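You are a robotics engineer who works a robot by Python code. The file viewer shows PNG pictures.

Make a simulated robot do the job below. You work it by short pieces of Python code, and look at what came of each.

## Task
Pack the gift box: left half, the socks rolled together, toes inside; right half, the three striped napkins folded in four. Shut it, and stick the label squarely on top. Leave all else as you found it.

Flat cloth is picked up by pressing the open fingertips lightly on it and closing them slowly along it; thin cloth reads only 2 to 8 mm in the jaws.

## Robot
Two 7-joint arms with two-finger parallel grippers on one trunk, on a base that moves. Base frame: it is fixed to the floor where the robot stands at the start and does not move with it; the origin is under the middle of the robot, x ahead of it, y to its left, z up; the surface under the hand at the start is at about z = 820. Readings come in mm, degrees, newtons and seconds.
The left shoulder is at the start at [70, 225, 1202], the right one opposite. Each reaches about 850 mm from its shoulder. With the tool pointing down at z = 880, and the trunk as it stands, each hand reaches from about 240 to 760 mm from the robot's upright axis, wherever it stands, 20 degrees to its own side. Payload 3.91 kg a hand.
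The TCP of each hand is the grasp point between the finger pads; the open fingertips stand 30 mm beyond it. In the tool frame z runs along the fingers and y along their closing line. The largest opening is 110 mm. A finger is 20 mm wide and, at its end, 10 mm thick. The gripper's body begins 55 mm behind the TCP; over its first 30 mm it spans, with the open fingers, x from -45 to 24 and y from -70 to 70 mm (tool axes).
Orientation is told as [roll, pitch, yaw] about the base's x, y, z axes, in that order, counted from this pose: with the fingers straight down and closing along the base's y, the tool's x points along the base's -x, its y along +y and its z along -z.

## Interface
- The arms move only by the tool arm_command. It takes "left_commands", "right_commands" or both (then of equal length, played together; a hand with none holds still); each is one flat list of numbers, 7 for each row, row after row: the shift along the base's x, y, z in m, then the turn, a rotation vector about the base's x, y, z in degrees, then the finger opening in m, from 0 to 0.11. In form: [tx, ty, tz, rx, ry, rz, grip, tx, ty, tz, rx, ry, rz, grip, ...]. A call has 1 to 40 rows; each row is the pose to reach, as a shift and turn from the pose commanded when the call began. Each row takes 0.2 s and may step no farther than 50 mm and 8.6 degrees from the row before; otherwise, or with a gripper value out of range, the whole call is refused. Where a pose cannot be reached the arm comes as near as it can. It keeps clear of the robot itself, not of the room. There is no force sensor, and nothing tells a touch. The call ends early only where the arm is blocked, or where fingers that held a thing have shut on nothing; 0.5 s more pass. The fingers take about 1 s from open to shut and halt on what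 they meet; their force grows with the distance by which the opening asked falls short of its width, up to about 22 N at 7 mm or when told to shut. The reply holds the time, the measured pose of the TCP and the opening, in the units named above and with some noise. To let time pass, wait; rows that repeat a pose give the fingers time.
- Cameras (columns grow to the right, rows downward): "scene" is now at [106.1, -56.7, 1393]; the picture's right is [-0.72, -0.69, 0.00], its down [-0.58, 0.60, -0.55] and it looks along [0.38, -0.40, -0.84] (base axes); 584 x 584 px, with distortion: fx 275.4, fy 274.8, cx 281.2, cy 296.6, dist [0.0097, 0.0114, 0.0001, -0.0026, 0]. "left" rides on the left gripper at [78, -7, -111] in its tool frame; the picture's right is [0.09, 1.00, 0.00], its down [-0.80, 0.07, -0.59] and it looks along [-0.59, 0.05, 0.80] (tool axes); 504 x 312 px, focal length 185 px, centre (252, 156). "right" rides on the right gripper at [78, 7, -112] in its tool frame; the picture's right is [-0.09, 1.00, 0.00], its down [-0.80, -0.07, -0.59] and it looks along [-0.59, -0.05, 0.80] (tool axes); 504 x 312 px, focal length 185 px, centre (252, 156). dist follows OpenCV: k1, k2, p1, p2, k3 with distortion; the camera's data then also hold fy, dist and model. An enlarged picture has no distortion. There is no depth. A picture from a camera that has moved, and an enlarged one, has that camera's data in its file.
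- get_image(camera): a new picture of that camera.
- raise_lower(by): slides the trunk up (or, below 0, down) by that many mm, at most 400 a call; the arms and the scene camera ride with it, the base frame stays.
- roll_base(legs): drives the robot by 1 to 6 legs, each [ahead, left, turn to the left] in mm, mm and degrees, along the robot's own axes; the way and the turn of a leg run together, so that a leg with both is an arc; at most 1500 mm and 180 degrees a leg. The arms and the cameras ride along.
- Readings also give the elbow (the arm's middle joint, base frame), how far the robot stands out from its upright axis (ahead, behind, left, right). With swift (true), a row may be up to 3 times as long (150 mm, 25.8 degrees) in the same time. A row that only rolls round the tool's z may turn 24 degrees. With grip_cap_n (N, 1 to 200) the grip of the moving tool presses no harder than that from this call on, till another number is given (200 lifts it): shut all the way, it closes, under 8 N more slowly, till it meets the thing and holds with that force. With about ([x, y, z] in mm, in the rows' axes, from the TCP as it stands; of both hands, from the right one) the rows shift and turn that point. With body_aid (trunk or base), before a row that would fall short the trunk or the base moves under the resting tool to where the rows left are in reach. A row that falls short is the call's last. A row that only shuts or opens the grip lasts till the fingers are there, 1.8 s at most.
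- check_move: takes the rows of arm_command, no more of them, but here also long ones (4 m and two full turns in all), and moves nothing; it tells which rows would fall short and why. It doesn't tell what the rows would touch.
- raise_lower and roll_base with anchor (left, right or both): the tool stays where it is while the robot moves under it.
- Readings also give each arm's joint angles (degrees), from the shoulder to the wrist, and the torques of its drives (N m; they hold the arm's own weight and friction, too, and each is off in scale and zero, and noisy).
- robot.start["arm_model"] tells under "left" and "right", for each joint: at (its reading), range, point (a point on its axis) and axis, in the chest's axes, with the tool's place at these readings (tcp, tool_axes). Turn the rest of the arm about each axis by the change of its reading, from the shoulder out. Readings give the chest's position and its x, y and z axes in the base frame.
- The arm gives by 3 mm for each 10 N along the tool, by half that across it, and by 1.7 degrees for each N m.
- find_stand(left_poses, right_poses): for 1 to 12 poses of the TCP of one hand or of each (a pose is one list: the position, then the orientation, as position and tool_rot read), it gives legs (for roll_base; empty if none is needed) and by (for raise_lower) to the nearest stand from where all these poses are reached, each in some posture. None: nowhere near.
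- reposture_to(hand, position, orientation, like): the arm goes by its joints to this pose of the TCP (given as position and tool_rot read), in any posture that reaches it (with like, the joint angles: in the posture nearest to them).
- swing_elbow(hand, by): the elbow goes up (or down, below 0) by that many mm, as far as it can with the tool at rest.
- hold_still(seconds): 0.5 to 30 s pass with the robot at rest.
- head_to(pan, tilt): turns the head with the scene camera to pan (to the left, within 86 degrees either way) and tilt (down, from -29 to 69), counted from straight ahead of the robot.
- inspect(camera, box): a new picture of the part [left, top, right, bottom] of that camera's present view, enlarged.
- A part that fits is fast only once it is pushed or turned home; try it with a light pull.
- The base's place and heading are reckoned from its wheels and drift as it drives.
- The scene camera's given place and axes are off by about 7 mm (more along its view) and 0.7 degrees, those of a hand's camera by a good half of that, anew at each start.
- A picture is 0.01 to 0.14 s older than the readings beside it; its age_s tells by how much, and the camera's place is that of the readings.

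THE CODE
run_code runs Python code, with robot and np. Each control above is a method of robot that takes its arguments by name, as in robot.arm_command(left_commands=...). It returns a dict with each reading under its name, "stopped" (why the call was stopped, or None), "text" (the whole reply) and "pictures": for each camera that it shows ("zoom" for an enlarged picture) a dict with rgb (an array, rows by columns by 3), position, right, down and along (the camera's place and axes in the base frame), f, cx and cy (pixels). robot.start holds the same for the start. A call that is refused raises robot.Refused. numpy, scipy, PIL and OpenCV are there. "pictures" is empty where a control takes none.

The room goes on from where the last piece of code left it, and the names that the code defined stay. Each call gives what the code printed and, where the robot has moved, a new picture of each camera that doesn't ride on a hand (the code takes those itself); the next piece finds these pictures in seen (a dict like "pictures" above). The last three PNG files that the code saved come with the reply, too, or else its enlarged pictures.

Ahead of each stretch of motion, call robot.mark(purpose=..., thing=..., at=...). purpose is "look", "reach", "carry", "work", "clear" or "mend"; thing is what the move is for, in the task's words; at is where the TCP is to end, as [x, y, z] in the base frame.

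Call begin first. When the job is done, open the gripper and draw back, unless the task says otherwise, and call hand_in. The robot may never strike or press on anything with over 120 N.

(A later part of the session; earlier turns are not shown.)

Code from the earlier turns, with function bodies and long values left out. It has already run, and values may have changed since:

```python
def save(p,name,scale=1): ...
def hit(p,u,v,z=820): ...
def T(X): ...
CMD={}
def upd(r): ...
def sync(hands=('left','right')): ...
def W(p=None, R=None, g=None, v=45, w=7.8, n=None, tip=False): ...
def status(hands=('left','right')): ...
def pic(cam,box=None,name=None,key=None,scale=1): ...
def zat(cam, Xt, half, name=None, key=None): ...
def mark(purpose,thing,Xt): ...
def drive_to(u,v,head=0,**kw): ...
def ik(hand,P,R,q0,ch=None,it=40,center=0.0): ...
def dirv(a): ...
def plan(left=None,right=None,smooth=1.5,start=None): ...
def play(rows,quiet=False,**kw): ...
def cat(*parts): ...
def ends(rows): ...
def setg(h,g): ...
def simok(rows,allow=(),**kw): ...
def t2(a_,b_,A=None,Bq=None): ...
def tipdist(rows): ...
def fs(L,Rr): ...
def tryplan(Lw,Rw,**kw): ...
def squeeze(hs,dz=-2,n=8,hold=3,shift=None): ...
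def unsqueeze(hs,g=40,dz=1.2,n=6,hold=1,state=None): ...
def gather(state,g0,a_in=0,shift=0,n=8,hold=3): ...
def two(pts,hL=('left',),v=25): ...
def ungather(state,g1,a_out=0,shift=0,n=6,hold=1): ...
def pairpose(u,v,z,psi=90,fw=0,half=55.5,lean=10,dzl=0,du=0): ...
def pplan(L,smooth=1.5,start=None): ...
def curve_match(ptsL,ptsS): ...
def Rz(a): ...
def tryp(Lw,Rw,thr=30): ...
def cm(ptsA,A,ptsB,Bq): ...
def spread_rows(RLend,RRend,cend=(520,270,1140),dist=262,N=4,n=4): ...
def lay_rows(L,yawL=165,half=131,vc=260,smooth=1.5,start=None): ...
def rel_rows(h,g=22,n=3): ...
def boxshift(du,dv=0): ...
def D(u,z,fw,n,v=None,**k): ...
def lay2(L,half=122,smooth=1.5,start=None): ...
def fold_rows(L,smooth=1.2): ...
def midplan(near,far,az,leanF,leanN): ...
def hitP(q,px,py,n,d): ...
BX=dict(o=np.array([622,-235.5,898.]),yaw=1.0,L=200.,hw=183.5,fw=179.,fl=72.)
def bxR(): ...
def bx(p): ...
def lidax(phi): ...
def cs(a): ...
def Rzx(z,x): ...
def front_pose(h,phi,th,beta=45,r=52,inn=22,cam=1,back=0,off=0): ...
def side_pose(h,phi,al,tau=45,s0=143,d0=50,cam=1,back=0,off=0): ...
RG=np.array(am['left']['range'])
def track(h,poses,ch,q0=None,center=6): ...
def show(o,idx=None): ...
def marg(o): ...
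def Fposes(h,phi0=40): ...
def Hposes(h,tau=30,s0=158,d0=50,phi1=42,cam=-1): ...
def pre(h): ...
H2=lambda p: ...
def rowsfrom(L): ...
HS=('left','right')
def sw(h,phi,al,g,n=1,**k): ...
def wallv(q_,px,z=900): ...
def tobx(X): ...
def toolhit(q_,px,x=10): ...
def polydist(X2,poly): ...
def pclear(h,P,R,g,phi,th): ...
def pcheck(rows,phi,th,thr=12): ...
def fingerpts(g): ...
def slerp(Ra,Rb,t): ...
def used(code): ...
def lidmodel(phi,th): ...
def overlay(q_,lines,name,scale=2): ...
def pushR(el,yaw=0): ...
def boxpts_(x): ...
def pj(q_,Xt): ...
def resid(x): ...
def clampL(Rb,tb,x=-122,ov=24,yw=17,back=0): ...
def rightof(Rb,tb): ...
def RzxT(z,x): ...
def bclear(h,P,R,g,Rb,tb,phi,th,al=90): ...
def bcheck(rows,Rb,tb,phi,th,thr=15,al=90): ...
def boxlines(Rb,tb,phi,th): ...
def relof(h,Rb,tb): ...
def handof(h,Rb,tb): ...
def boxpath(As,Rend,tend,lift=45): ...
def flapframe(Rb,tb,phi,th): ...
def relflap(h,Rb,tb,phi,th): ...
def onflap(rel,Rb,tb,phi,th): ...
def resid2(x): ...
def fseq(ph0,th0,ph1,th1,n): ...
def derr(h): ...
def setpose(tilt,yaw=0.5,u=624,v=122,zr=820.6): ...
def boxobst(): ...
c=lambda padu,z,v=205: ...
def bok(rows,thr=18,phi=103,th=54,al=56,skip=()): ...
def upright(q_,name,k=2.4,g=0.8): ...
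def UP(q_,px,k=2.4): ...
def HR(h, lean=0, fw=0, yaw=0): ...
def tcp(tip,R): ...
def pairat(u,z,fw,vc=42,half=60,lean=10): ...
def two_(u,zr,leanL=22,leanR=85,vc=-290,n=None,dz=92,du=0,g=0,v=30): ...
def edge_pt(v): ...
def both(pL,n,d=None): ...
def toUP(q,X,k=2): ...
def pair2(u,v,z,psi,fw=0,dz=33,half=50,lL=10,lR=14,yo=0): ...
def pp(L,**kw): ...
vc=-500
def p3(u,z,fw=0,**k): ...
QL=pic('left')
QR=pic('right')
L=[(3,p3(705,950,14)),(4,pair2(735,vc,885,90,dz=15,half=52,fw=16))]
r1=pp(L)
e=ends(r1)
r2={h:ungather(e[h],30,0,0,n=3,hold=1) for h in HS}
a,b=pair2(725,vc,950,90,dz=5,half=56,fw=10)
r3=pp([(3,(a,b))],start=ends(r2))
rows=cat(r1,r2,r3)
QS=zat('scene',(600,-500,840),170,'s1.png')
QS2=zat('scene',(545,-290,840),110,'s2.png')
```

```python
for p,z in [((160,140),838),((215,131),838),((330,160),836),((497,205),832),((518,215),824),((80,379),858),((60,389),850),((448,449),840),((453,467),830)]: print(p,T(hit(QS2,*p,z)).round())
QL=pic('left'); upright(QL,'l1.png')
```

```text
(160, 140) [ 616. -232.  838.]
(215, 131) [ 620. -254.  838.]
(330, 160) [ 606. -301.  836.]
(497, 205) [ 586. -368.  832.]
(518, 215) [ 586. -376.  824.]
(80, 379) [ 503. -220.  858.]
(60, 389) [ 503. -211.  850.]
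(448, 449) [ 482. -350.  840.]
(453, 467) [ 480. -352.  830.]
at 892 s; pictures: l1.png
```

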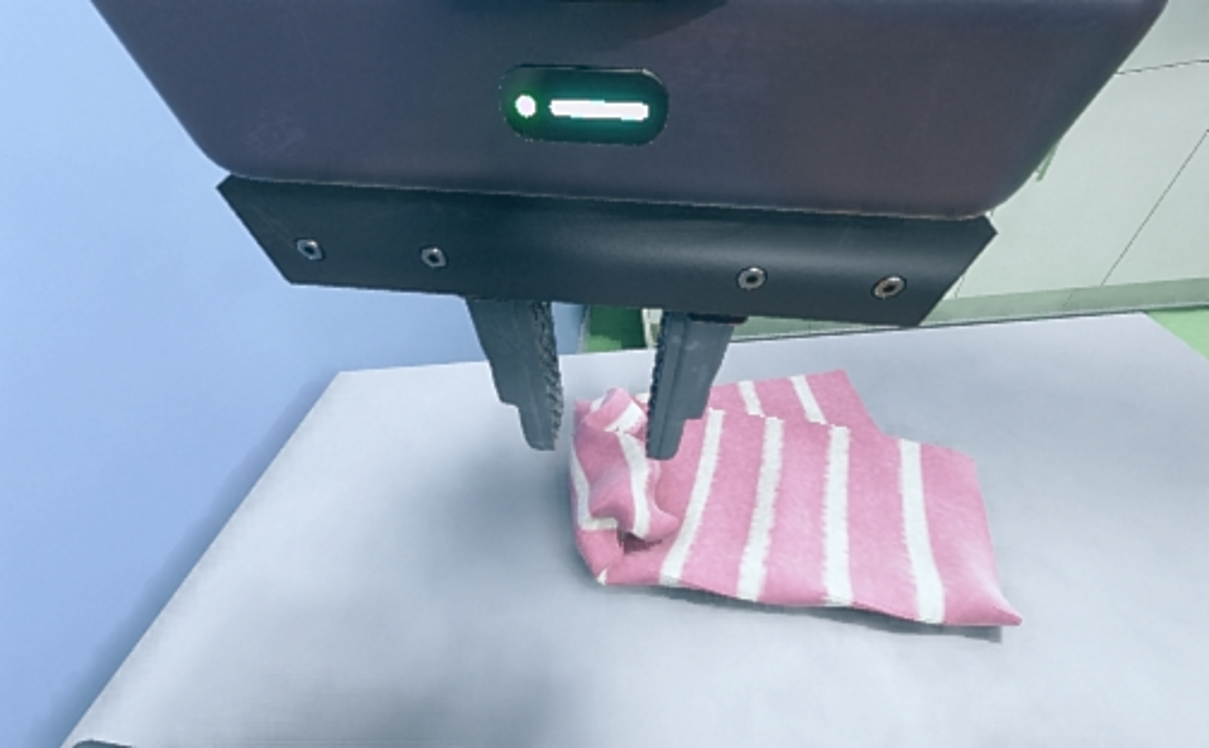

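```python
mark('reach','cream napkin',(530,-290,940))
rows=plan([W((640,-330,965),HR('left',10,3,-5),40,tip=True,n=4),W((545,-212,905),HR('left',22,0,-10),40,tip=True,n=5)],
          [W((640,-470,965),HR('right',14,3,-5),40,tip=True,n=4),W((515,-378,895),HR('right',38,0,-10),40,tip=True,n=5)])
simok(rows)
for i,(P,R,g) in enumerate(rows['left']): print(i,min((round(v),k) for k,v in bclear('left',P,R,g,bxR(),BX['o'],103,54,56).items() if k[1]!='table'))
```

```text
left rows 11 ikerr 0.0 qmin [  90   -5 -118   45  -65   15   35] qmax [ 100   53 -108   96  -58   23   57] 
   near {}
right rows 11 ikerr 0.0 qmin [  73   26 -118   65  -63   -4   45] qmax [ 99  41 -98 106 -38  21  68] 
   near {}
0 (213, ('cam', 'sideR'))
1 (186, ('cam', 'sideR'))
2 (156, ('cam', 'sideR'))
3 (126, ('cam', 'sideR'))
4 (97, ('cam', 'sideR'))
5 (69, ('cam', 'sideR'))
6 (44, ('cam', 'sideR'))
7 (18, ('cam', 'sideR'))
8 (0, ('cam', 'sideR'))
9 (1, ('cam', 'sideR'))
10 (8, ('cam', 'sideR'))
at 892 s; pictures: scene
```

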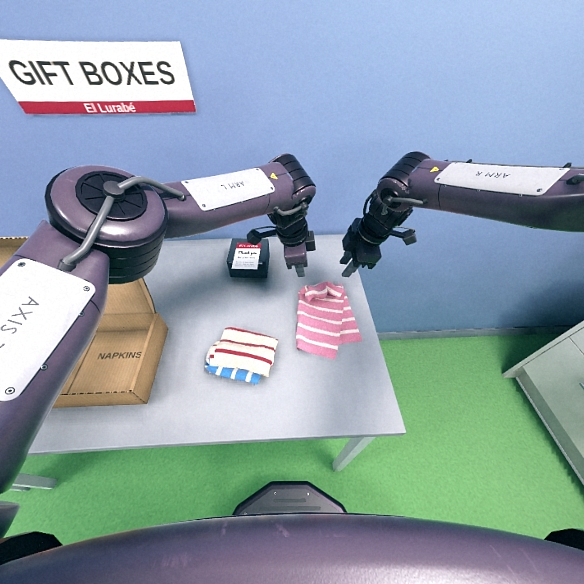

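```python
rows=plan([W((600,-345,965),HR('left',10,3,-3),40,tip=True,n=4),W((505,-225,905),HR('left',18,0,-6),40,tip=True,n=5)],
          [W((620,-475,965),HR('right',14,3,-5),40,tip=True,n=4),W((515,-378,890),HR('right',38,0,-10),40,tip=True,n=5)])
simok(rows); bok(rows); play(rows)
QL=zat('left',(545,-225,845),75); upright(QL,'l1.png',k=2.2)
QR=zat('right',(530,-360,835),75); upright(QR,'r1.png',k=2.2)
```

```text
left rows 11 ikerr 0.0 qmin [  91   -4 -118   46  -65    8   46] qmax [ 100   56 -109  108  -58   22   62] 
   near {}
right rows 11 ikerr 0.0 qmin [  73   26 -118   66  -62   -4   45] qmax [ 99  41 -99 106 -38  21  68] 
   near {}
t 895.5 rows 11
left T [ 505.5 -211.9  934. ] tip [ 504.5 -221.1  905.5] err [-0.5  3.9  0.5] aerr 0.1 open 40.0 q [ 103   54 -124  110  -52   11   49] elb [ 330   59 1308]
right T [ 512.2 -394.   913.5] tip [ 515.3 -375.9  889.8] err [ 0.4  2.1 -0.1] aerr 0.4 open 40.3 q [  84   38 -112  106  -30   -1   72] elb [ 380 -795 1241]
at 896 s; pictures: scene, l1.png, r1.png
```

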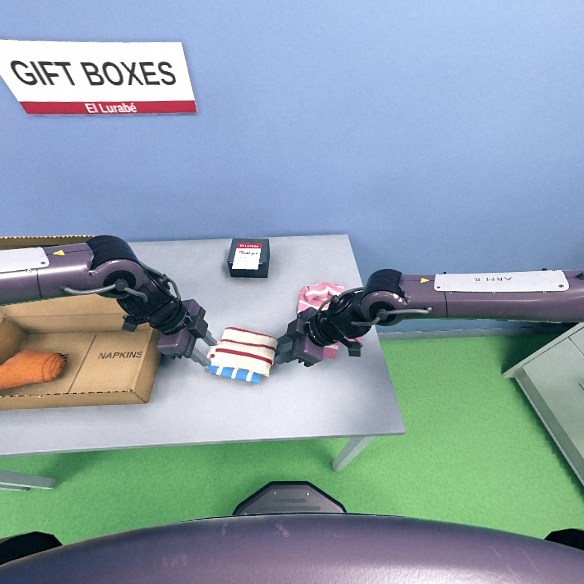

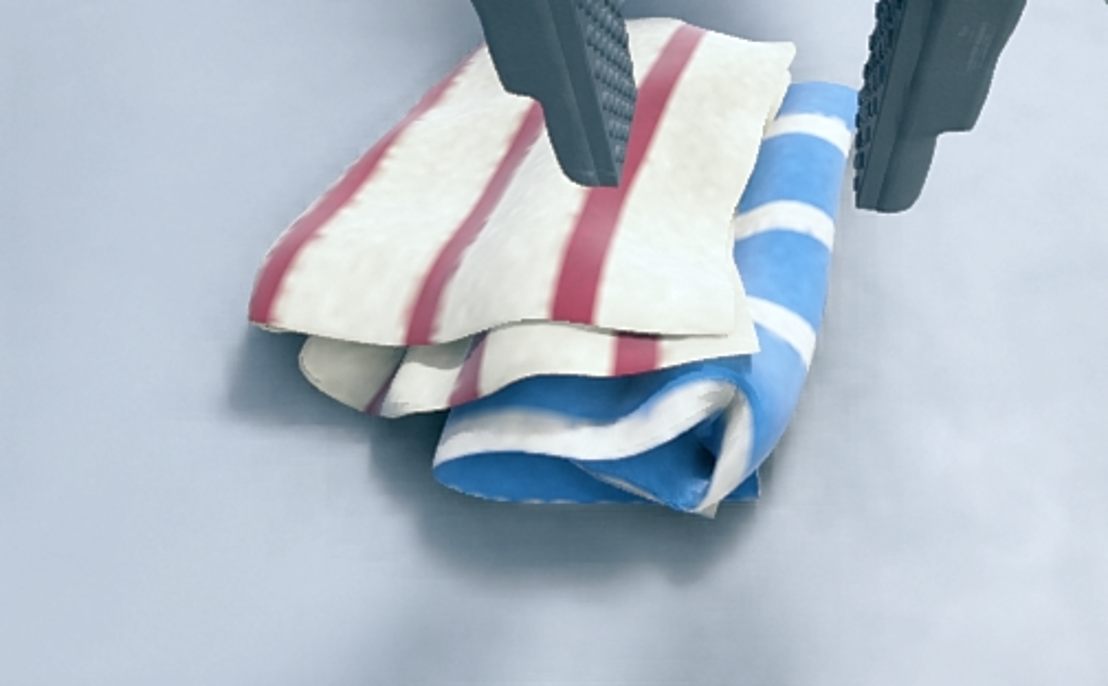

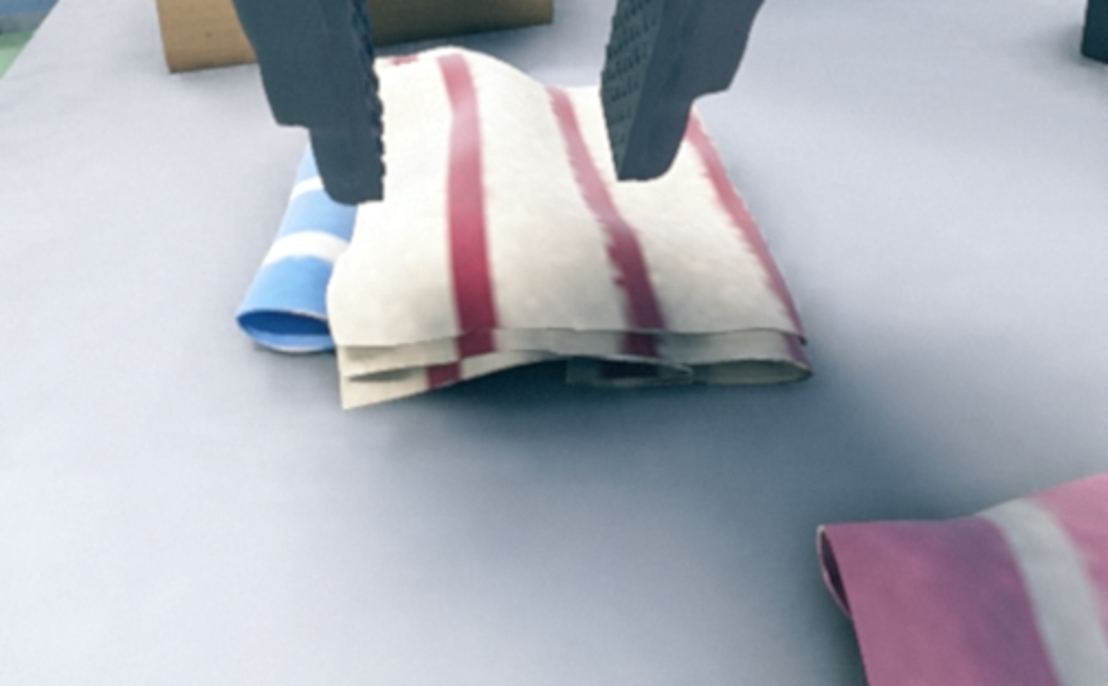

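```python
gg={h:CMD[h][2] for h in HS}; sync(); [setg(h,gg[h]) for h in HS]
QS=zat('scene',(500,-285,840),90); save(QS,'s1.png',2)
QL=zat('left',(500,-225,850),40); upright(QL,'l1.png',k=2.2)
QR=zat('right',(490,-345,835),35); upright(QR,'r1.png',k=2.2)
```

```text
at 896 s; pictures: s1.png, l1.png, r1.png
```

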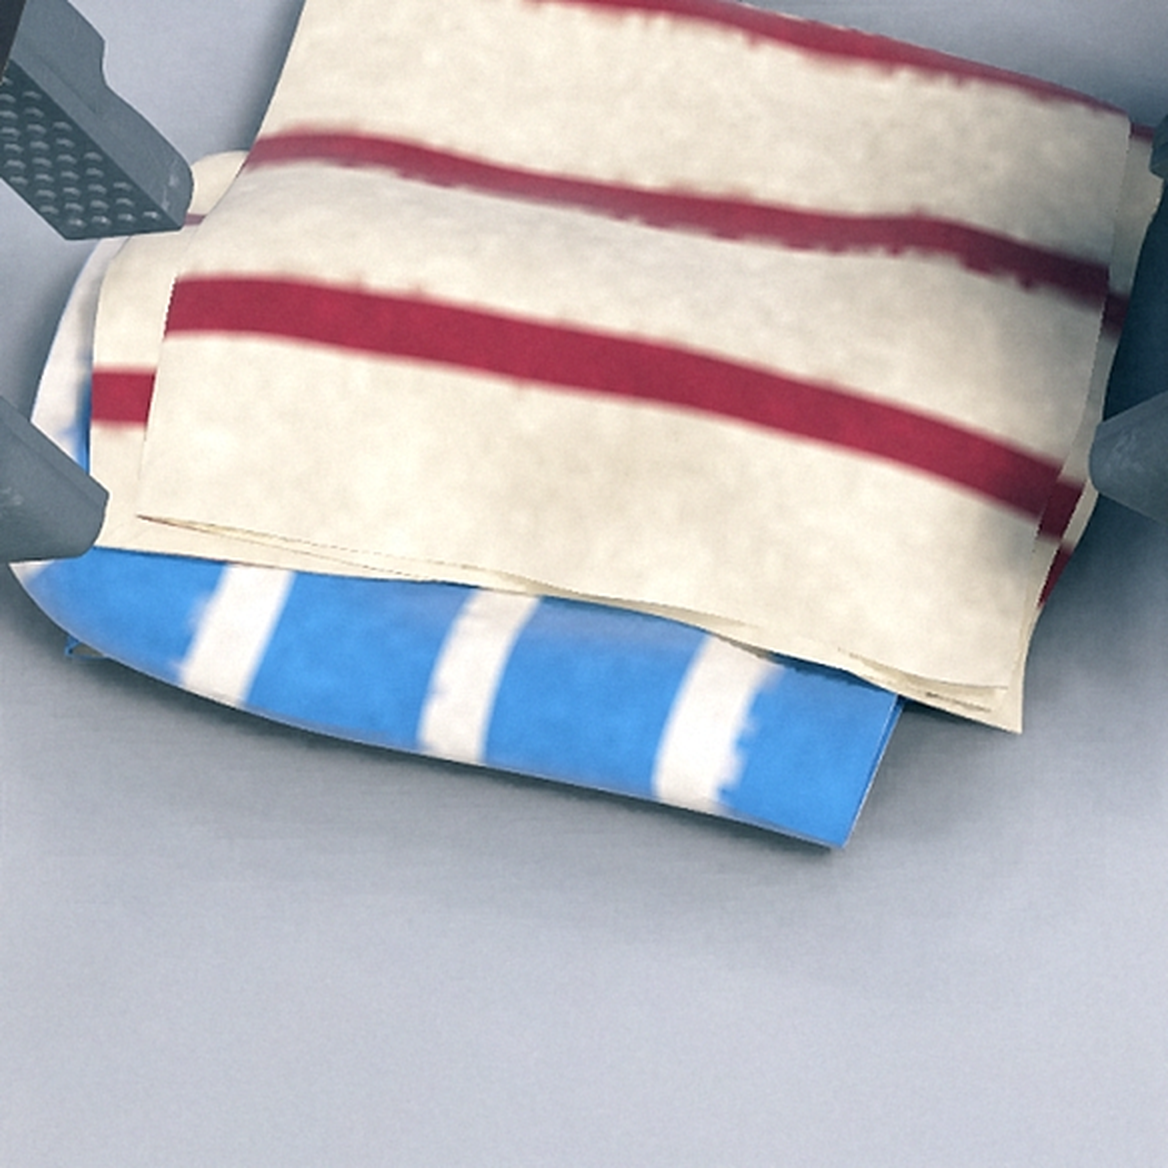

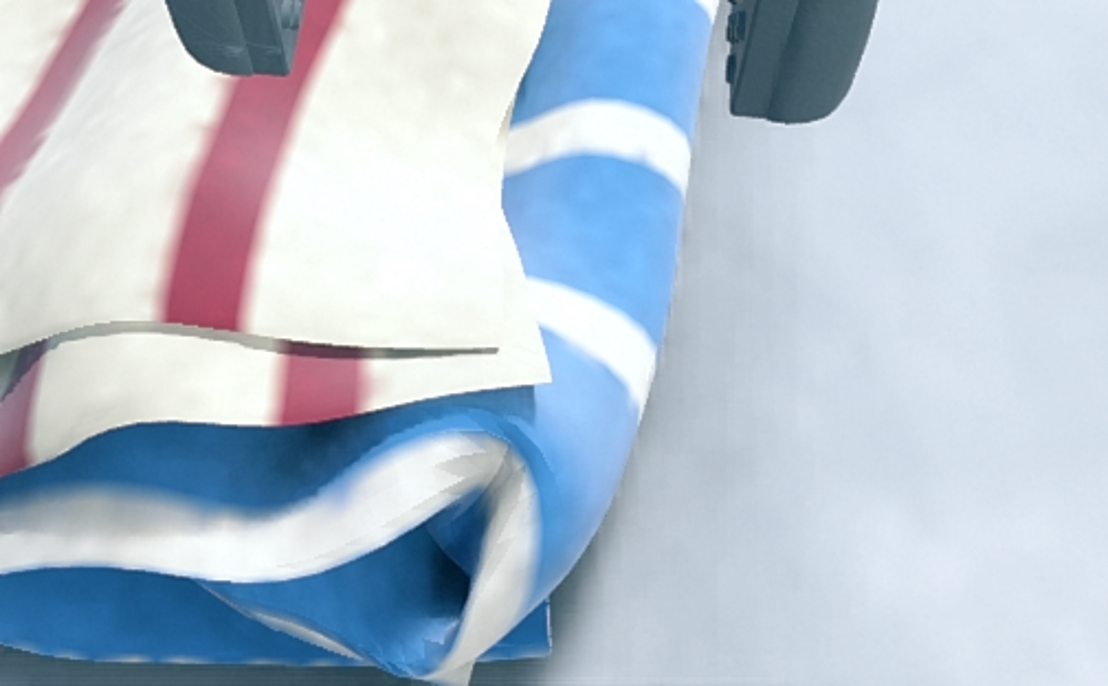

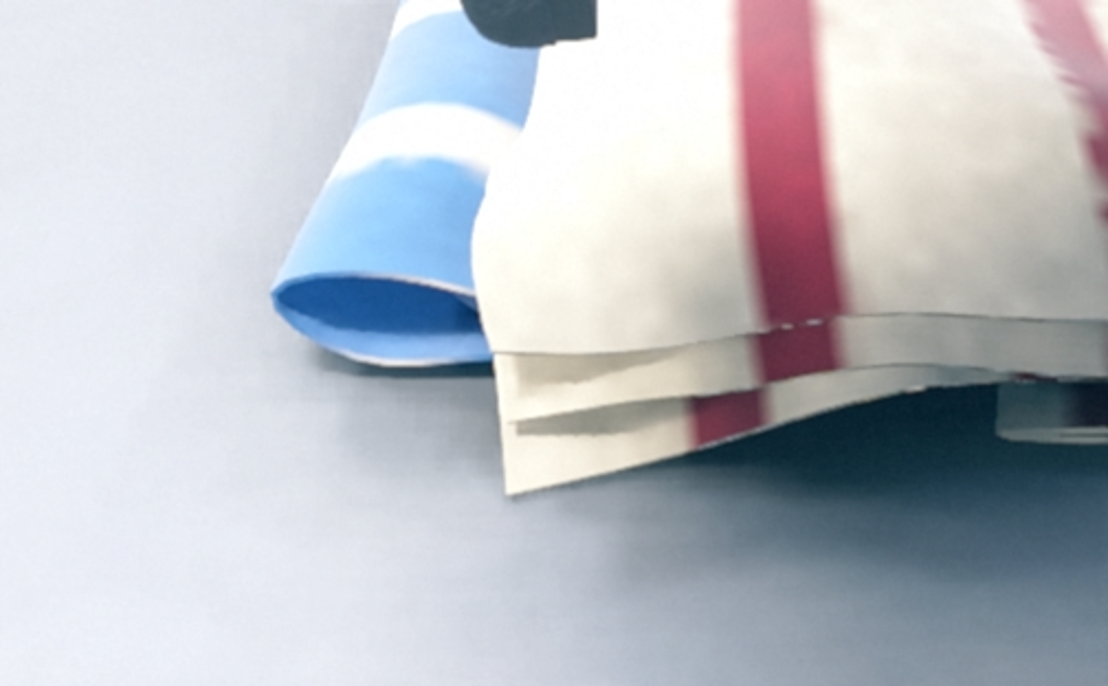

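```python
k=2.2
print('R top',t2(UP(QR,(493,352),k),H2((1005,688)),QR,QS))
print('R 3rd',t2(UP(QR,(507,494),k),H2((1022,733)),QR,QS))
print('R 2nd',t2(UP(QR,(508,422),k),H2((990,711)),QR,QS))
print('blue FR',t2(UP(QR,(273,293),k),H2((843,848)),QR,QS))
print('blue top at cream edge',t2(UP(QR,(478,298),k),H2((896,698)),QR,QS))
print('blue stripe1 at cream edge',t2(UP(QR,(505,150),k),H2((745,645)),QR,QS))
print('L top',t2(UP(QL,(497,349),k),H2((137,517)),QL,QS))
print('L low',t2(UP(QL,(551,382),k),H2((88,547)),QL,QS))
print('blue stripe3 at cream edge',t2(UP(QL,(533,300),k),H2((260,567)),QL,QS))
print('blue stripe2 at cream edge',t2(UP(QL,(506,150),k),H2((510,593)),QL,QS))
print('blue stripe3 front',t2(UP(QL,(648,385),k),H2((215,692)),QL,QS))
```

```text
R top (array([ 483.5, -349. ,  838. ]), [0.5, 0.5])
R 3rd (array([ 483.1, -350.8,  822.6]), [0.6, 0.6])
R 2nd (array([ 484.4, -346.2,  827.7]), [0.4, 0.4])
blue FR (array([ 461.3, -325. ,  834.1]), [1.0, 1.0])
blue top at cream edge (array([ 483.6, -332.4,  833.9]), [0.0, 0.0])
blue stripe1 at cream edge (array([ 489.8, -309.8,  838.6]), [0.5, 0.5])
L top (array([ 506. , -219. ,  855.4]), [0.8, 0.8])
L low (array([ 500.2, -213.1,  857.8]), [0.9, 0.9])
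blue stripe3 at cream edge (array([ 502.1, -235.4,  843.5]), [0.3, 0.3])
blue stripe2 at cream edge (array([ 504. , -271.7,  829.9]), [0.4, 0.4])
blue stripe3 front (array([ 486.9, -229.1,  834.4]), [0.5, 0.5])
at 896 s; pictures: none, as the robot has not moved
```

```python
yw=-12; RRa=HR('right',0,50,yw); dS=dirv(yw)
pad=np.array([496,-345.0,0]); tip=pad+9.6*dS; tip[2]=839.7
pre=tip-38*dS+[0,0,1.5]
mark('reach','cream napkin',tcp(tip,RRa))
rows=plan([W((490,-215,915),HR('left',14,10,-6),30,tip=True,n=7),W(n=3)],[W(pre+[5,-12,32],HR('right',8,42,yw),30,tip=True,n=7),W(pre,RRa,30,tip=True,n=3)])
simok(rows); bok(rows); play(rows)
QR=zat('right',(485,-345,830),40); upright(QR,'r1.png',k=2.2)
QS=zat('scene',(490,-330,835),50,'s1.png')
```

```text
left rows 12 ikerr 0.0 qmin [  85   54 -119  109  -61   -8   46] qmax [  99   64 -101  120  -54   10   48] 
   near {}
right rows 12 ikerr 26.8 qmin [  72  -21 -129   92  -82  -60   71] qmax [  90   38 -105  113  -32   -5  141] 
   near {('finger', 'table'): (4, 11), ('body', 'table'): (24, 11)}
t 900.0 rows 12
left T [ 486.5 -207.1  943.2] tip [ 490.7 -215.   914.6] err [ 0.8  0.1 -0.5] aerr 0.3 open 29.8 q [ 102   62 -121  121  -52   -4   49] elb [ 298   83 1300]
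right T [ 445.2 -334.4  860.9] tip [ 467.7 -339.1  841.7] err [-0.5 -0.   0.4] aerr 0.3 open 30.4 q [  43    8  -95   97  -38 -101   52] elb [ 339 -644 1055]
at 900 s; pictures: scene, r1.png, s1.png
```

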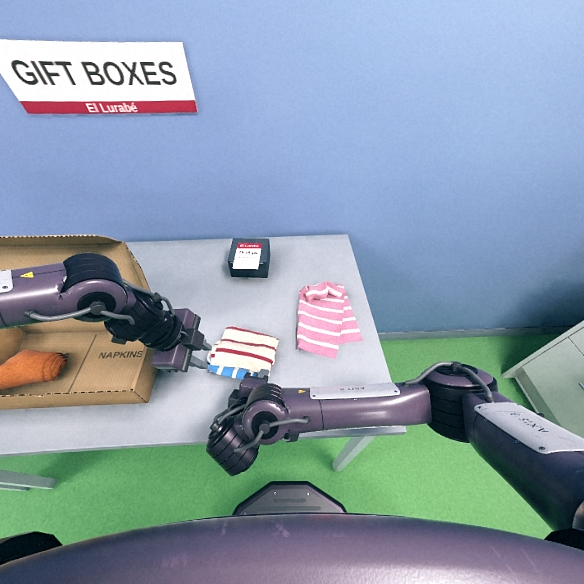

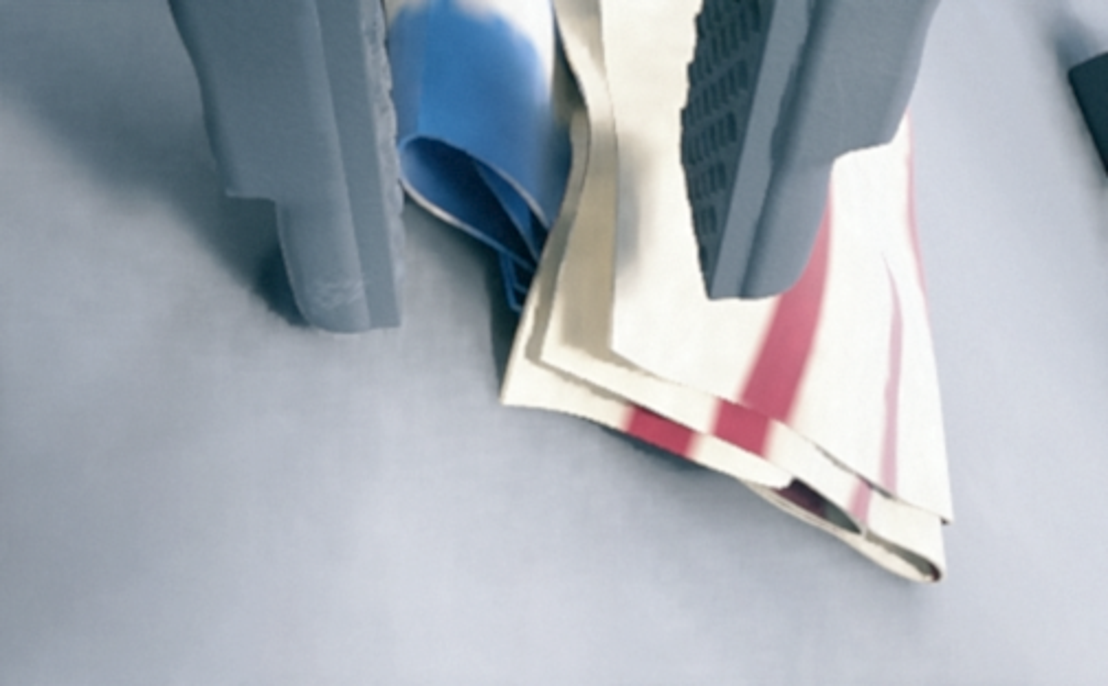

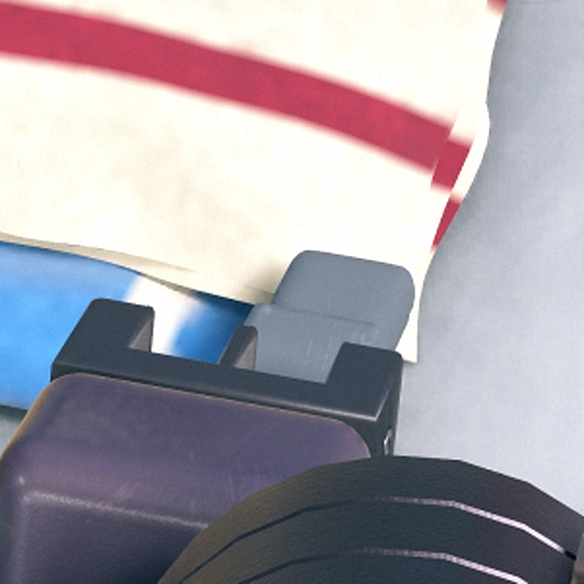

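```python
for p,z in [((512,310),821),((502,255),822),((502,404),822),((541,361),828),((610,348),838),((400,327),828),((705,298),851)]: print(p,T(hit(QR,*UP(QR,p,2.2),z)).round(1))
QR2=zat('right',(487,-340,828),18); upright(QR2,'r2.png',k=2.2)
```

```text
(512, 310) [ 491.3 -337.6  821. ]
(502, 255) [ 490.5 -330.8  822. ]
(502, 404) [ 483.5 -350.3  822. ]
(541, 361) [ 484.6 -347.1  828. ]
(610, 348) [ 483.8 -349.2  838. ]
(400, 327) [ 460.2 -345.3  828. ]
(705, 298) [ 484.3 -348.   851. ]
at 900 s; pictures: r2.png
```

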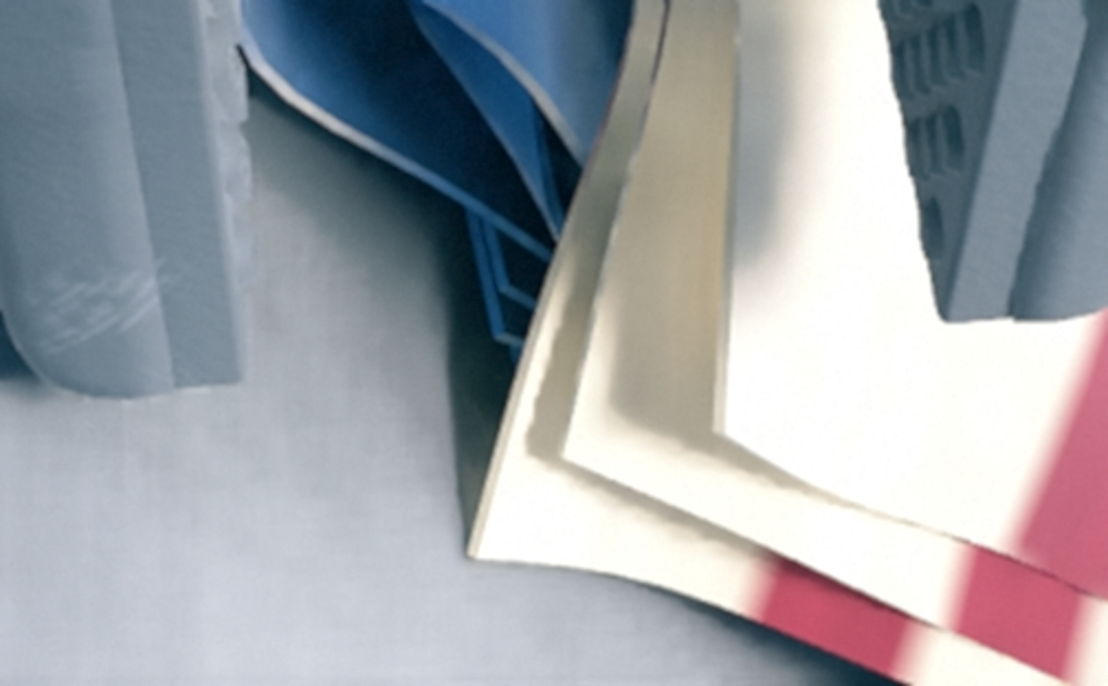

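```python
def scoop(h,pad,fw,g,yaw,lean=0,zl=820.5,n=2):
    R=HR(h,lean,fw,yaw); f=np.radians(fw); y=np.cos(f)*dirv(yaw)+np.array([0,0,np.sin(f)])
    p=np.array([pad[0],pad[1],zl+6*np.sin(f)+4-4*np.cos(f)+10*abs(np.sin(np.radians(lean)))*np.cos(f)])
    return W(p+g/2*y,R,g,tip=True,n=n)
p0=np.array([483.5,-344.6,0])
mark('reach','cream napkin',(500,-346,860))
rows=plan(None,[scoop('right',p0-14*dS,26,54,yw,zl=822,n=4),scoop('right',p0-4*dS,24,54,yw,n=2),scoop('right',p0+5*dS,28,52,yw,n=2),scoop('right',p0+13*dS,42,40,yw,n=3)],smooth=0.6)
simok(rows,allow=('table',)); play(rows)
QR=zat('right',(495,-345,832),36); upright(QR,'r1.png',k=2.2)
```

```text
right rows 12 ikerr 0.0 qmin [ 21   6 -90  94 -44 -98  18] qmax [ 40  13 -54  98 -33 -91  47] 
   near {('finger', 'table'): (0, 9)}
t 902.8 rows 12
right T [ 489.5 -345.5  862.6] tip [ 509.2 -349.6  840.3] err [-1.6  0.8  1.4] aerr 0.2 open 40.6 q [ 40  12 -83  96 -37 -92  39] elb [ 328 -665 1049]
at 903 s; pictures: scene, r1.png
```

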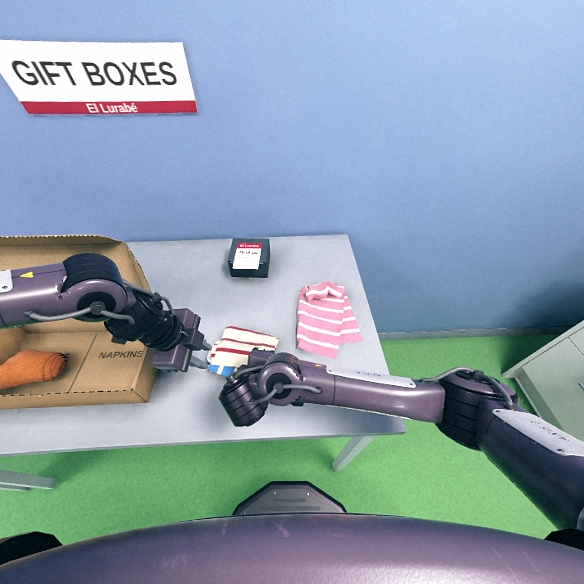

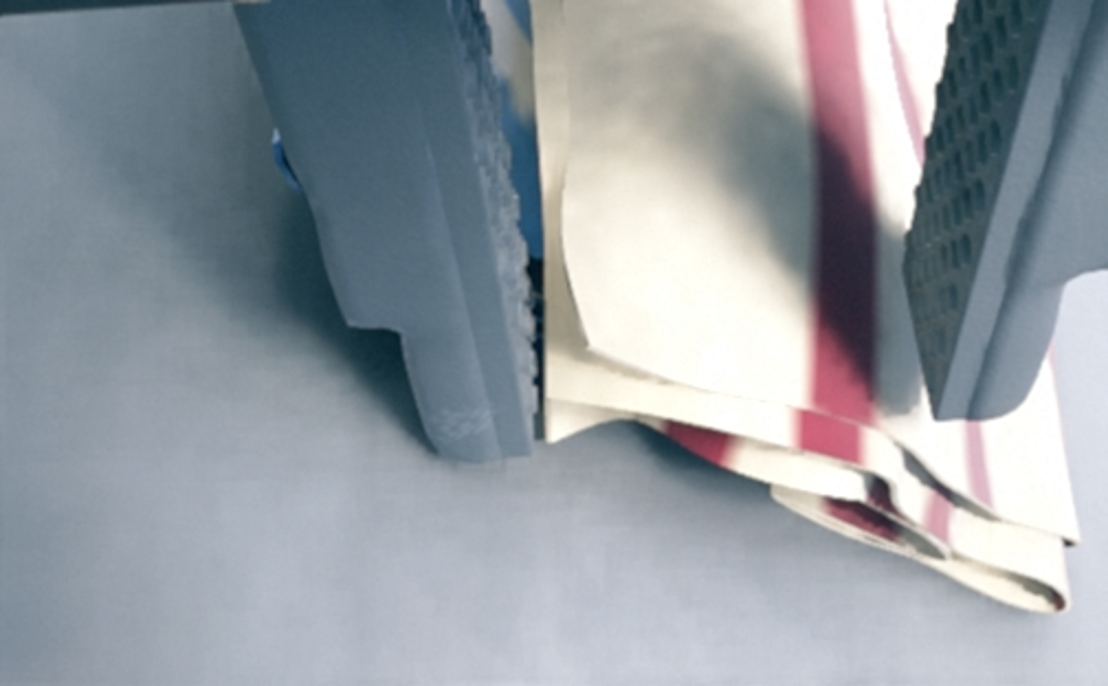

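```python
pd=p0+11*dS
rows=plan(None,[scoop('right',pd,25,38,yw,zl=821,n=3),scoop('right',pd,8,34,yw,zl=820.6,n=3)],smooth=0.5)
simok(rows,allow=('table',)); play(rows)
QR=zat('right',(505,-347,832),36); upright(QR,'r1.png',k=2.2)
```

```text
right rows 7 ikerr 0.0 qmin [ 14  -9 -77  85 -48 -98  -1] qmax [ 36  12 -30  96 -39 -90  35] 
   near {('finger', 'table'): (1, 2)}
t 905.8 rows 7
right T [ 506.2 -349.7  854.6] tip [ 510.3 -350.5  824.9] err [-0.5 -0.1  1.1] aerr 0.2 open 34.7 q [ 12  -5 -38  90 -19 -97 -21] elb [ 216 -584  989]
at 906 s; pictures: scene, r1.png
```

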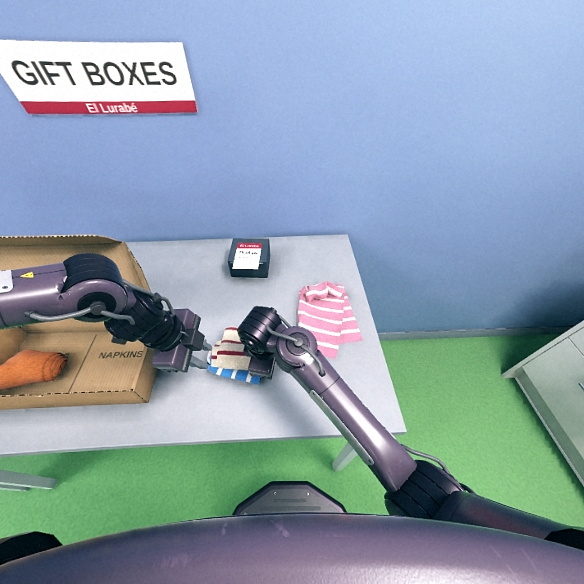

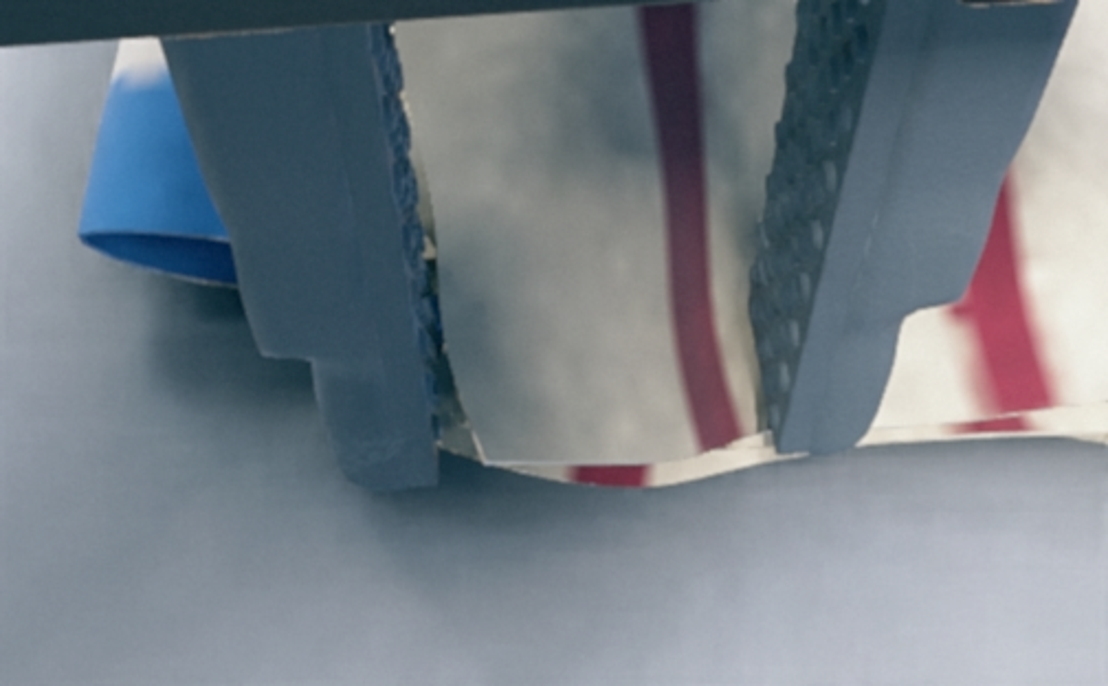

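```python
mark('mend','cream napkin',(520,-353,880))
play({'right':gather(CMD['right'],34,yw,13,n=8,hold=2)}); setg('right',0)
tR=T(CMD['right'][0]+30*CMD['right'][1][:,2]); print(tR)
up=plan(None,[W(tR+[-8,0,28],HR('right',3,10,yw),0,tip=True,n=3)]); play(up)
QR=zat('right',tR+[0,0,15],45); upright(QR,'r1.png',k=2.2)
QS=zat('scene',(520,-300,845),100,'s1.png')
```

```text
t 908.3 rows 10
right T [ 518.5 -351.7  854.9] tip [ 522.6 -352.6  825.2] err [-0.8  0.6  1.4] aerr 0.4 open 3.7 q [ 14  -6 -37  87 -20 -97 -22] elb [ 224 -580  992]
[ 523.44 -353.09  823.84]
t 909.9 rows 5
right T [ 509.5 -353.   882. ] tip [ 515.  -352.6  852.5] err [-0.5  0.5  0.7] aerr 0.3 open 3.7 q [ 11  -5 -36  95 -20 -98 -22] elb [ 210 -586  987]
at 910 s; pictures: scene, r1.png, s1.png
```

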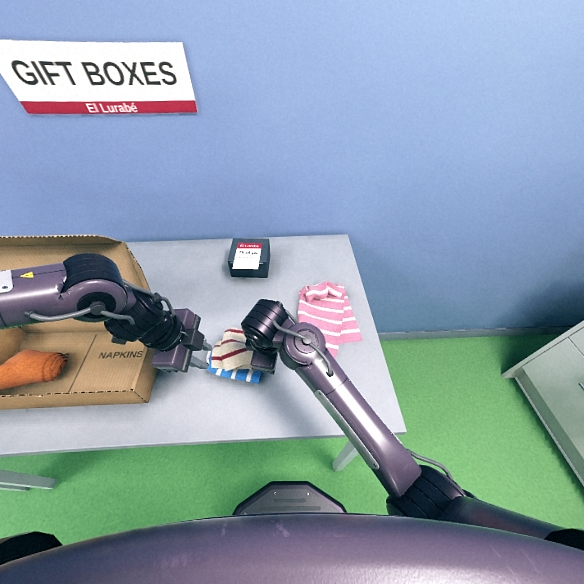

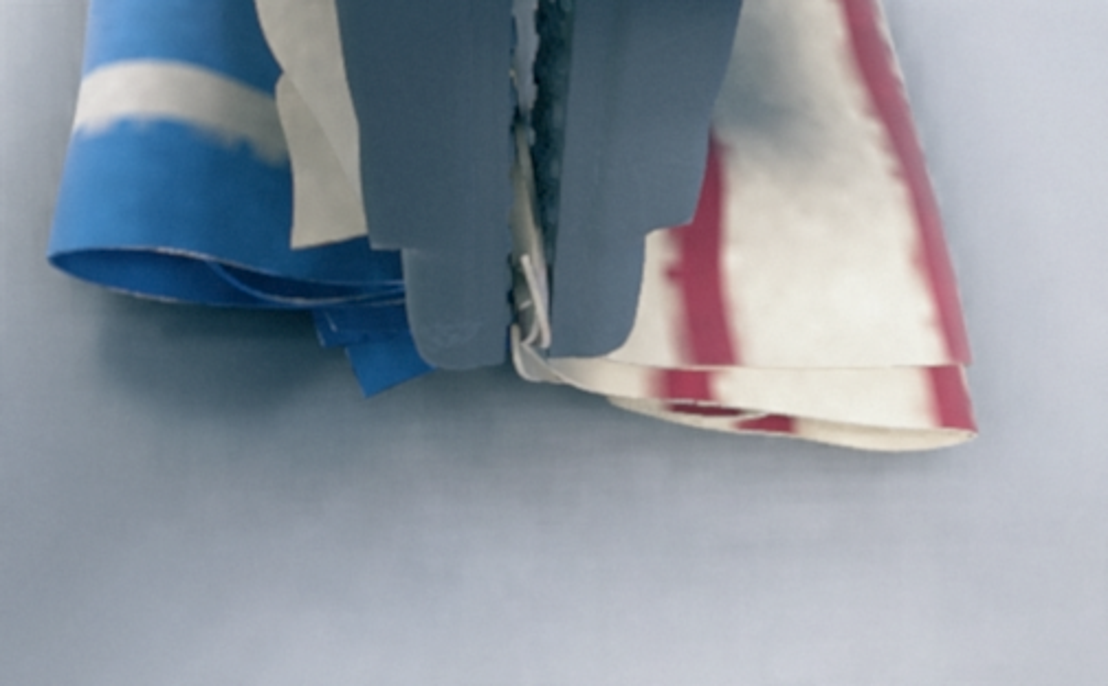

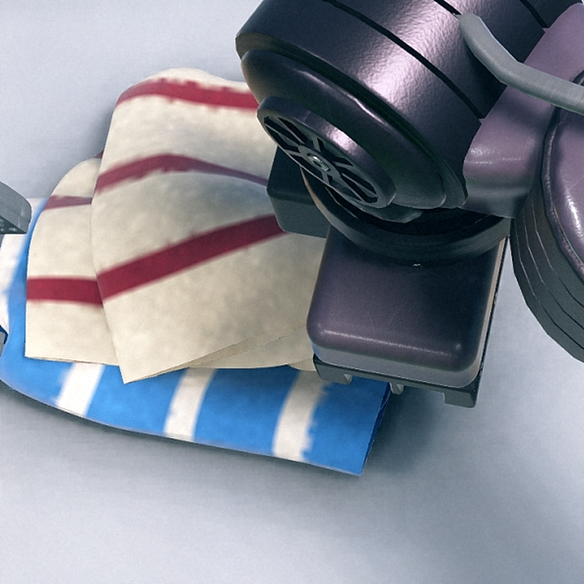

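```python
import time as _time; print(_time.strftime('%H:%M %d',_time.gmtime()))
mark('mend','cream napkin',(520,-380,1100))
tR=T(CMD['right'][0]+30*CMD['right'][1][:,2])
rows=plan([W((480,-200,960),HR('left',14,5,-3),50,tip=True,n=4),W((470,-195,1020),HR('left',16,0,0),70,tip=True,n=7)],
          [W((520,-345,915),HR('right',0,8,-10),0,tip=True,n=3),W((540,-335,1000),HR('right',-10,4,-5),0,tip=True,n=4),W((535,-375,1075),HR('right',-18,0,0),0,tip=True,n=4)])
print(tipdist(rows)); simok(rows); bok(rows)
```

```text
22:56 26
[154, 154, 155, 156, 157, 156, 156, 156, 156, 157, 157, 159, 164, 173, 184, 195, 199]
left rows 17 ikerr 0.0 qmin [  98   62 -117  121  -73   -4   49] qmax [ 112   66 -105  123  -55   16   59] 
   near {}
right rows 17 ikerr 193.5 qmin [  11  -11  -45   95  -19 -113  -57] qmax [ 25  14 -35 117  12 -99 -24] 
   near {}
17 right hand would fall short: row 7, 8, 9, 10, 11, 12, 13, 14, 15, 16, 17 (row 7: the arm would meet the robot's body; short by 9.0 mm and 1.0 degrees; another posture of the arm reaches the last pose; with body_aid the robot looks for a place from which the rows are in reach)
Traceback (most recent call last):
  File "code378", line 7, in <module>
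    print(tipdist(rows)); simok(rows); bok(rows)
                          ~~~~~^^^^^^
  File "code73", line 9, in simok
    if not chk(rows): raise RuntimeError('reach')
                      ^^^^^^^^^^^^^^^^^^^^^^^^^^^
RuntimeError: reach
at 910 s; pictures: scene
```

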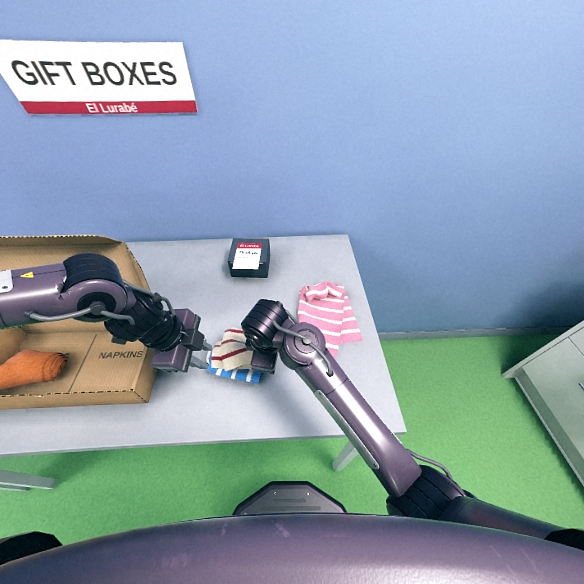

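```python
r=upd(robot.swing_elbow(hand='right',by=240)); print(r['stopped']); status(['right'])
rows=plan([W((480,-200,960),HR('left',14,5,-3),50,tip=True,n=4),W((470,-195,1020),HR('left',16,0,0),70,tip=True,n=7)],
          [W((520,-345,915),HR('right',0,8,-10),0,tip=True,n=3),W((540,-335,1000),HR('right',-5,4,-5),0,tip=True,n=4),W((535,-375,1075),HR('right',-12,0,0),0,tip=True,n=4)])
simok(rows); bok(rows); play(rows)
QS=zat('scene',(530,-330,950),170,'s1.png')
QL=pic('left'); upright(QL,'l1.png')
QR=pic('right'); upright(QR,'r1.png')
```

```text
None
right T [ 509.6 -353.1  881.3] tip [ 515.  -352.7  851.8] err [-0.5  0.4 -0. ] aerr 0.4 open 3.7 q [  27   -2  -64   86   76 -105  -91] elb [ 279 -597 1013]
left rows 17 ikerr 0.0 qmin [  98   62 -117  121  -73   -4   49] qmax [ 112   66 -105  123  -55   16   59] 
   near {}
right rows 17 ikerr 168.9 qmin [  13   -7  -60   88   11 -113  -84] qmax [  28    9  -37  117   66 -103  -48] 
   near {}
17 right hand would fall short: row 8, 9, 10, 11, 12, 13, 14, 15, 16, 17 (row 8: joint 6 at its end (1 is at the shoulder); short by 9.0 mm and 1.0 degrees; another posture of the arm reaches the last pose; with body_aid the robot looks for a place from which the rows are in reach)
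Traceback (most recent call last):
  File "code379", line 5, in <module>
    simok(rows); bok(rows); play(rows)
    ~~~~~^^^^^^
  File "code73", line 9, in simok
    if not chk(rows): raise RuntimeError('reach')
                      ^^^^^^^^^^^^^^^^^^^^^^^^^^^
RuntimeError: reach
at 912 s; pictures: scene
```

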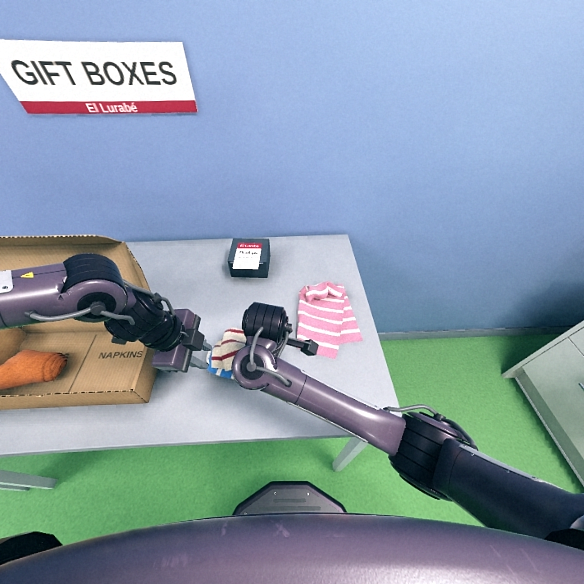

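```python
am=robot.start['arm_model']['right']
for k in ['at','point','axis','tcp']: print(k,np.round(am[k],2).tolist())
P,R,g=CMD['right']
sols=[]
rng=np.random.default_rng(0)
for i in range(400):
    q0=RG[:,0]+rng.random(7)*(RG[:,1]-RG[:,0])
    q,e,el,wr=ik('right',P,R,q0,it=60)
    if e<0.5: sols.append(np.r_[q,el])
sols=np.array(sols); sols=sols[np.argsort(sols[:,5])]
print(len(sols)); print(sols[::max(1,len(sols)//40)].round().astype(int))
```

```text
at [-1.16, 120.28, -0.83, 122.34, -70.98, 24.02, 126.6]
point [[66.5, -152.7, 0.7], [66.5, -222.7, 0.8], [67.3, -300.4, 46.3], [89.1, -481.6, 152.0], [339.3, -366.6, 75.9], [357.7, -391.3, 7.5], [357.9, -391.5, -47.5]]
axis [[0.0, -1.0, 0.0], [-1.0, 0.0, 0.02], [0.01, -0.86, 0.51], [0.03, 0.51, 0.86], [0.54, -0.73, 0.41], [0.8, 0.6, 0.0], [0.0, -0.0, -1.0]]
tcp [358.4, -391.9, -182.5]
145
[[  28   -2  -65   84   82 -106  -96  287 -591 1017]
 [  28   -2  -65   84   82 -106  -96  287 -591 1017]
 [  28   -2  -65   84   82 -106  -96  287 -591 1017]
 [  28   -2  -65   84   82 -106  -96  287 -591 1017]
 [  28   -2  -64   84   80 -105  -94  284 -591 1016]
 [  26   -2  -63   86   76 -104  -92  278 -592 1013]
 [  13  -16  -20   86  -73 -103   15  221 -531 1002]
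 [  13  -14  -22   88  -67 -102   11  219 -539  999]
 [  13  -14  -22   88  -66 -102   10  219 -540  998]
 [  22   -1  -59   89   63 -101  -82  261 -595 1004]
 [  12  -11  -25   90  -56 -100    3  216 -552  994]
 [  19   -1  -55   91   49 -100  -72  247 -597  998]
 [  18   -1  -54   92   43  -99  -68  242 -598  996]
 [  17   -1  -53   93   40  -99  -66  239 -599  995]
 [  17   -1  -52   93   38  -99  -64  237 -599  994]
 [  11   -7  -31   93  -35  -99  -12  211 -571  989]
 [  11   -6  -33   94  -28  -98  -17  210 -576  988]
 [  15   -1  -48   94   25  -98  -55  228 -598  991]
 [  15   -1  -48   95   23  -98  -53  226 -598  991]
 [  11   -5  -36   95  -20  -98  -23  211 -581  988]
 [  11   -4  -37   95  -16  -98  -26  211 -584  988]
 [  11   -4  -38   95  -13  -98  -28  212 -586  988]
 [  13   -2  -45   95   12  -98  -46  220 -596  989]
 [  11   -3  -39   95   -9  -98  -31  213 -588  987]
 [  13   -2  -43   95    7  -98  -42  218 -595  988]
 [  12   -3  -40   95   -4  -98  -34  214 -590  988]
 [  12   -3  -40   96   -3  -98  -35  214 -591  988]
 [  12   -3  -41   96    1  -98  -38  215 -592  988]
 [  68    8  -89   84  -81  -31   85  416 -640 1166]
 [  70    8  -91   84  -80  -29   86  419 -640 1173]
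 [  70    8  -91   85  -80  -29   86  420 -640 1175]
 [  71    8  -92   85  -79  -28   86  421 -639 1179]
 [  71    8  -93   85  -79  -28   86  422 -639 1181]
 [  72    8  -94   85  -78  -27   87  423 -639 1184]
 [  72    7  -94   85  -78  -27   87  423 -639 1185]
 [  73    7  -95   85  -78  -26   87  424 -638 1187]
 [  75    7  -98   86  -76  -24   89  427 -637 1198]
 [  79    6 -102   86  -73  -21   90  431 -633 1214]
 [  80    6 -104   87  -72  -19   91  433 -631 1220]
 [  81    6 -105   87  -71  -18   92  434 -630 1226]
 [  83    5 -108   87  -69  -16   93  435 -626 1236]
 [  85    4 -110   88  -67  -14   95  437 -622 1246]
 [  88    3 -114   88  -64  -11   97  438 -617 1260]
 [  91    2 -117   89  -62   -9   99  438 -611 1272]
 [  93    1 -120   90  -59   -7  100  438 -604 1283]
 [  99   -4 -127   91  -52   -2  106  434 -584 1314]
 [ 100   -4 -128   91  -50   -1  107  433 -580 1318]
 [ 104   -8 -133   92  -45    2  111  428 -565 1336]
 [ 111  -14 -141   93  -35    7  118  413 -533 1364]]
at 912 s; pictures: none, as the robot has not moved
```

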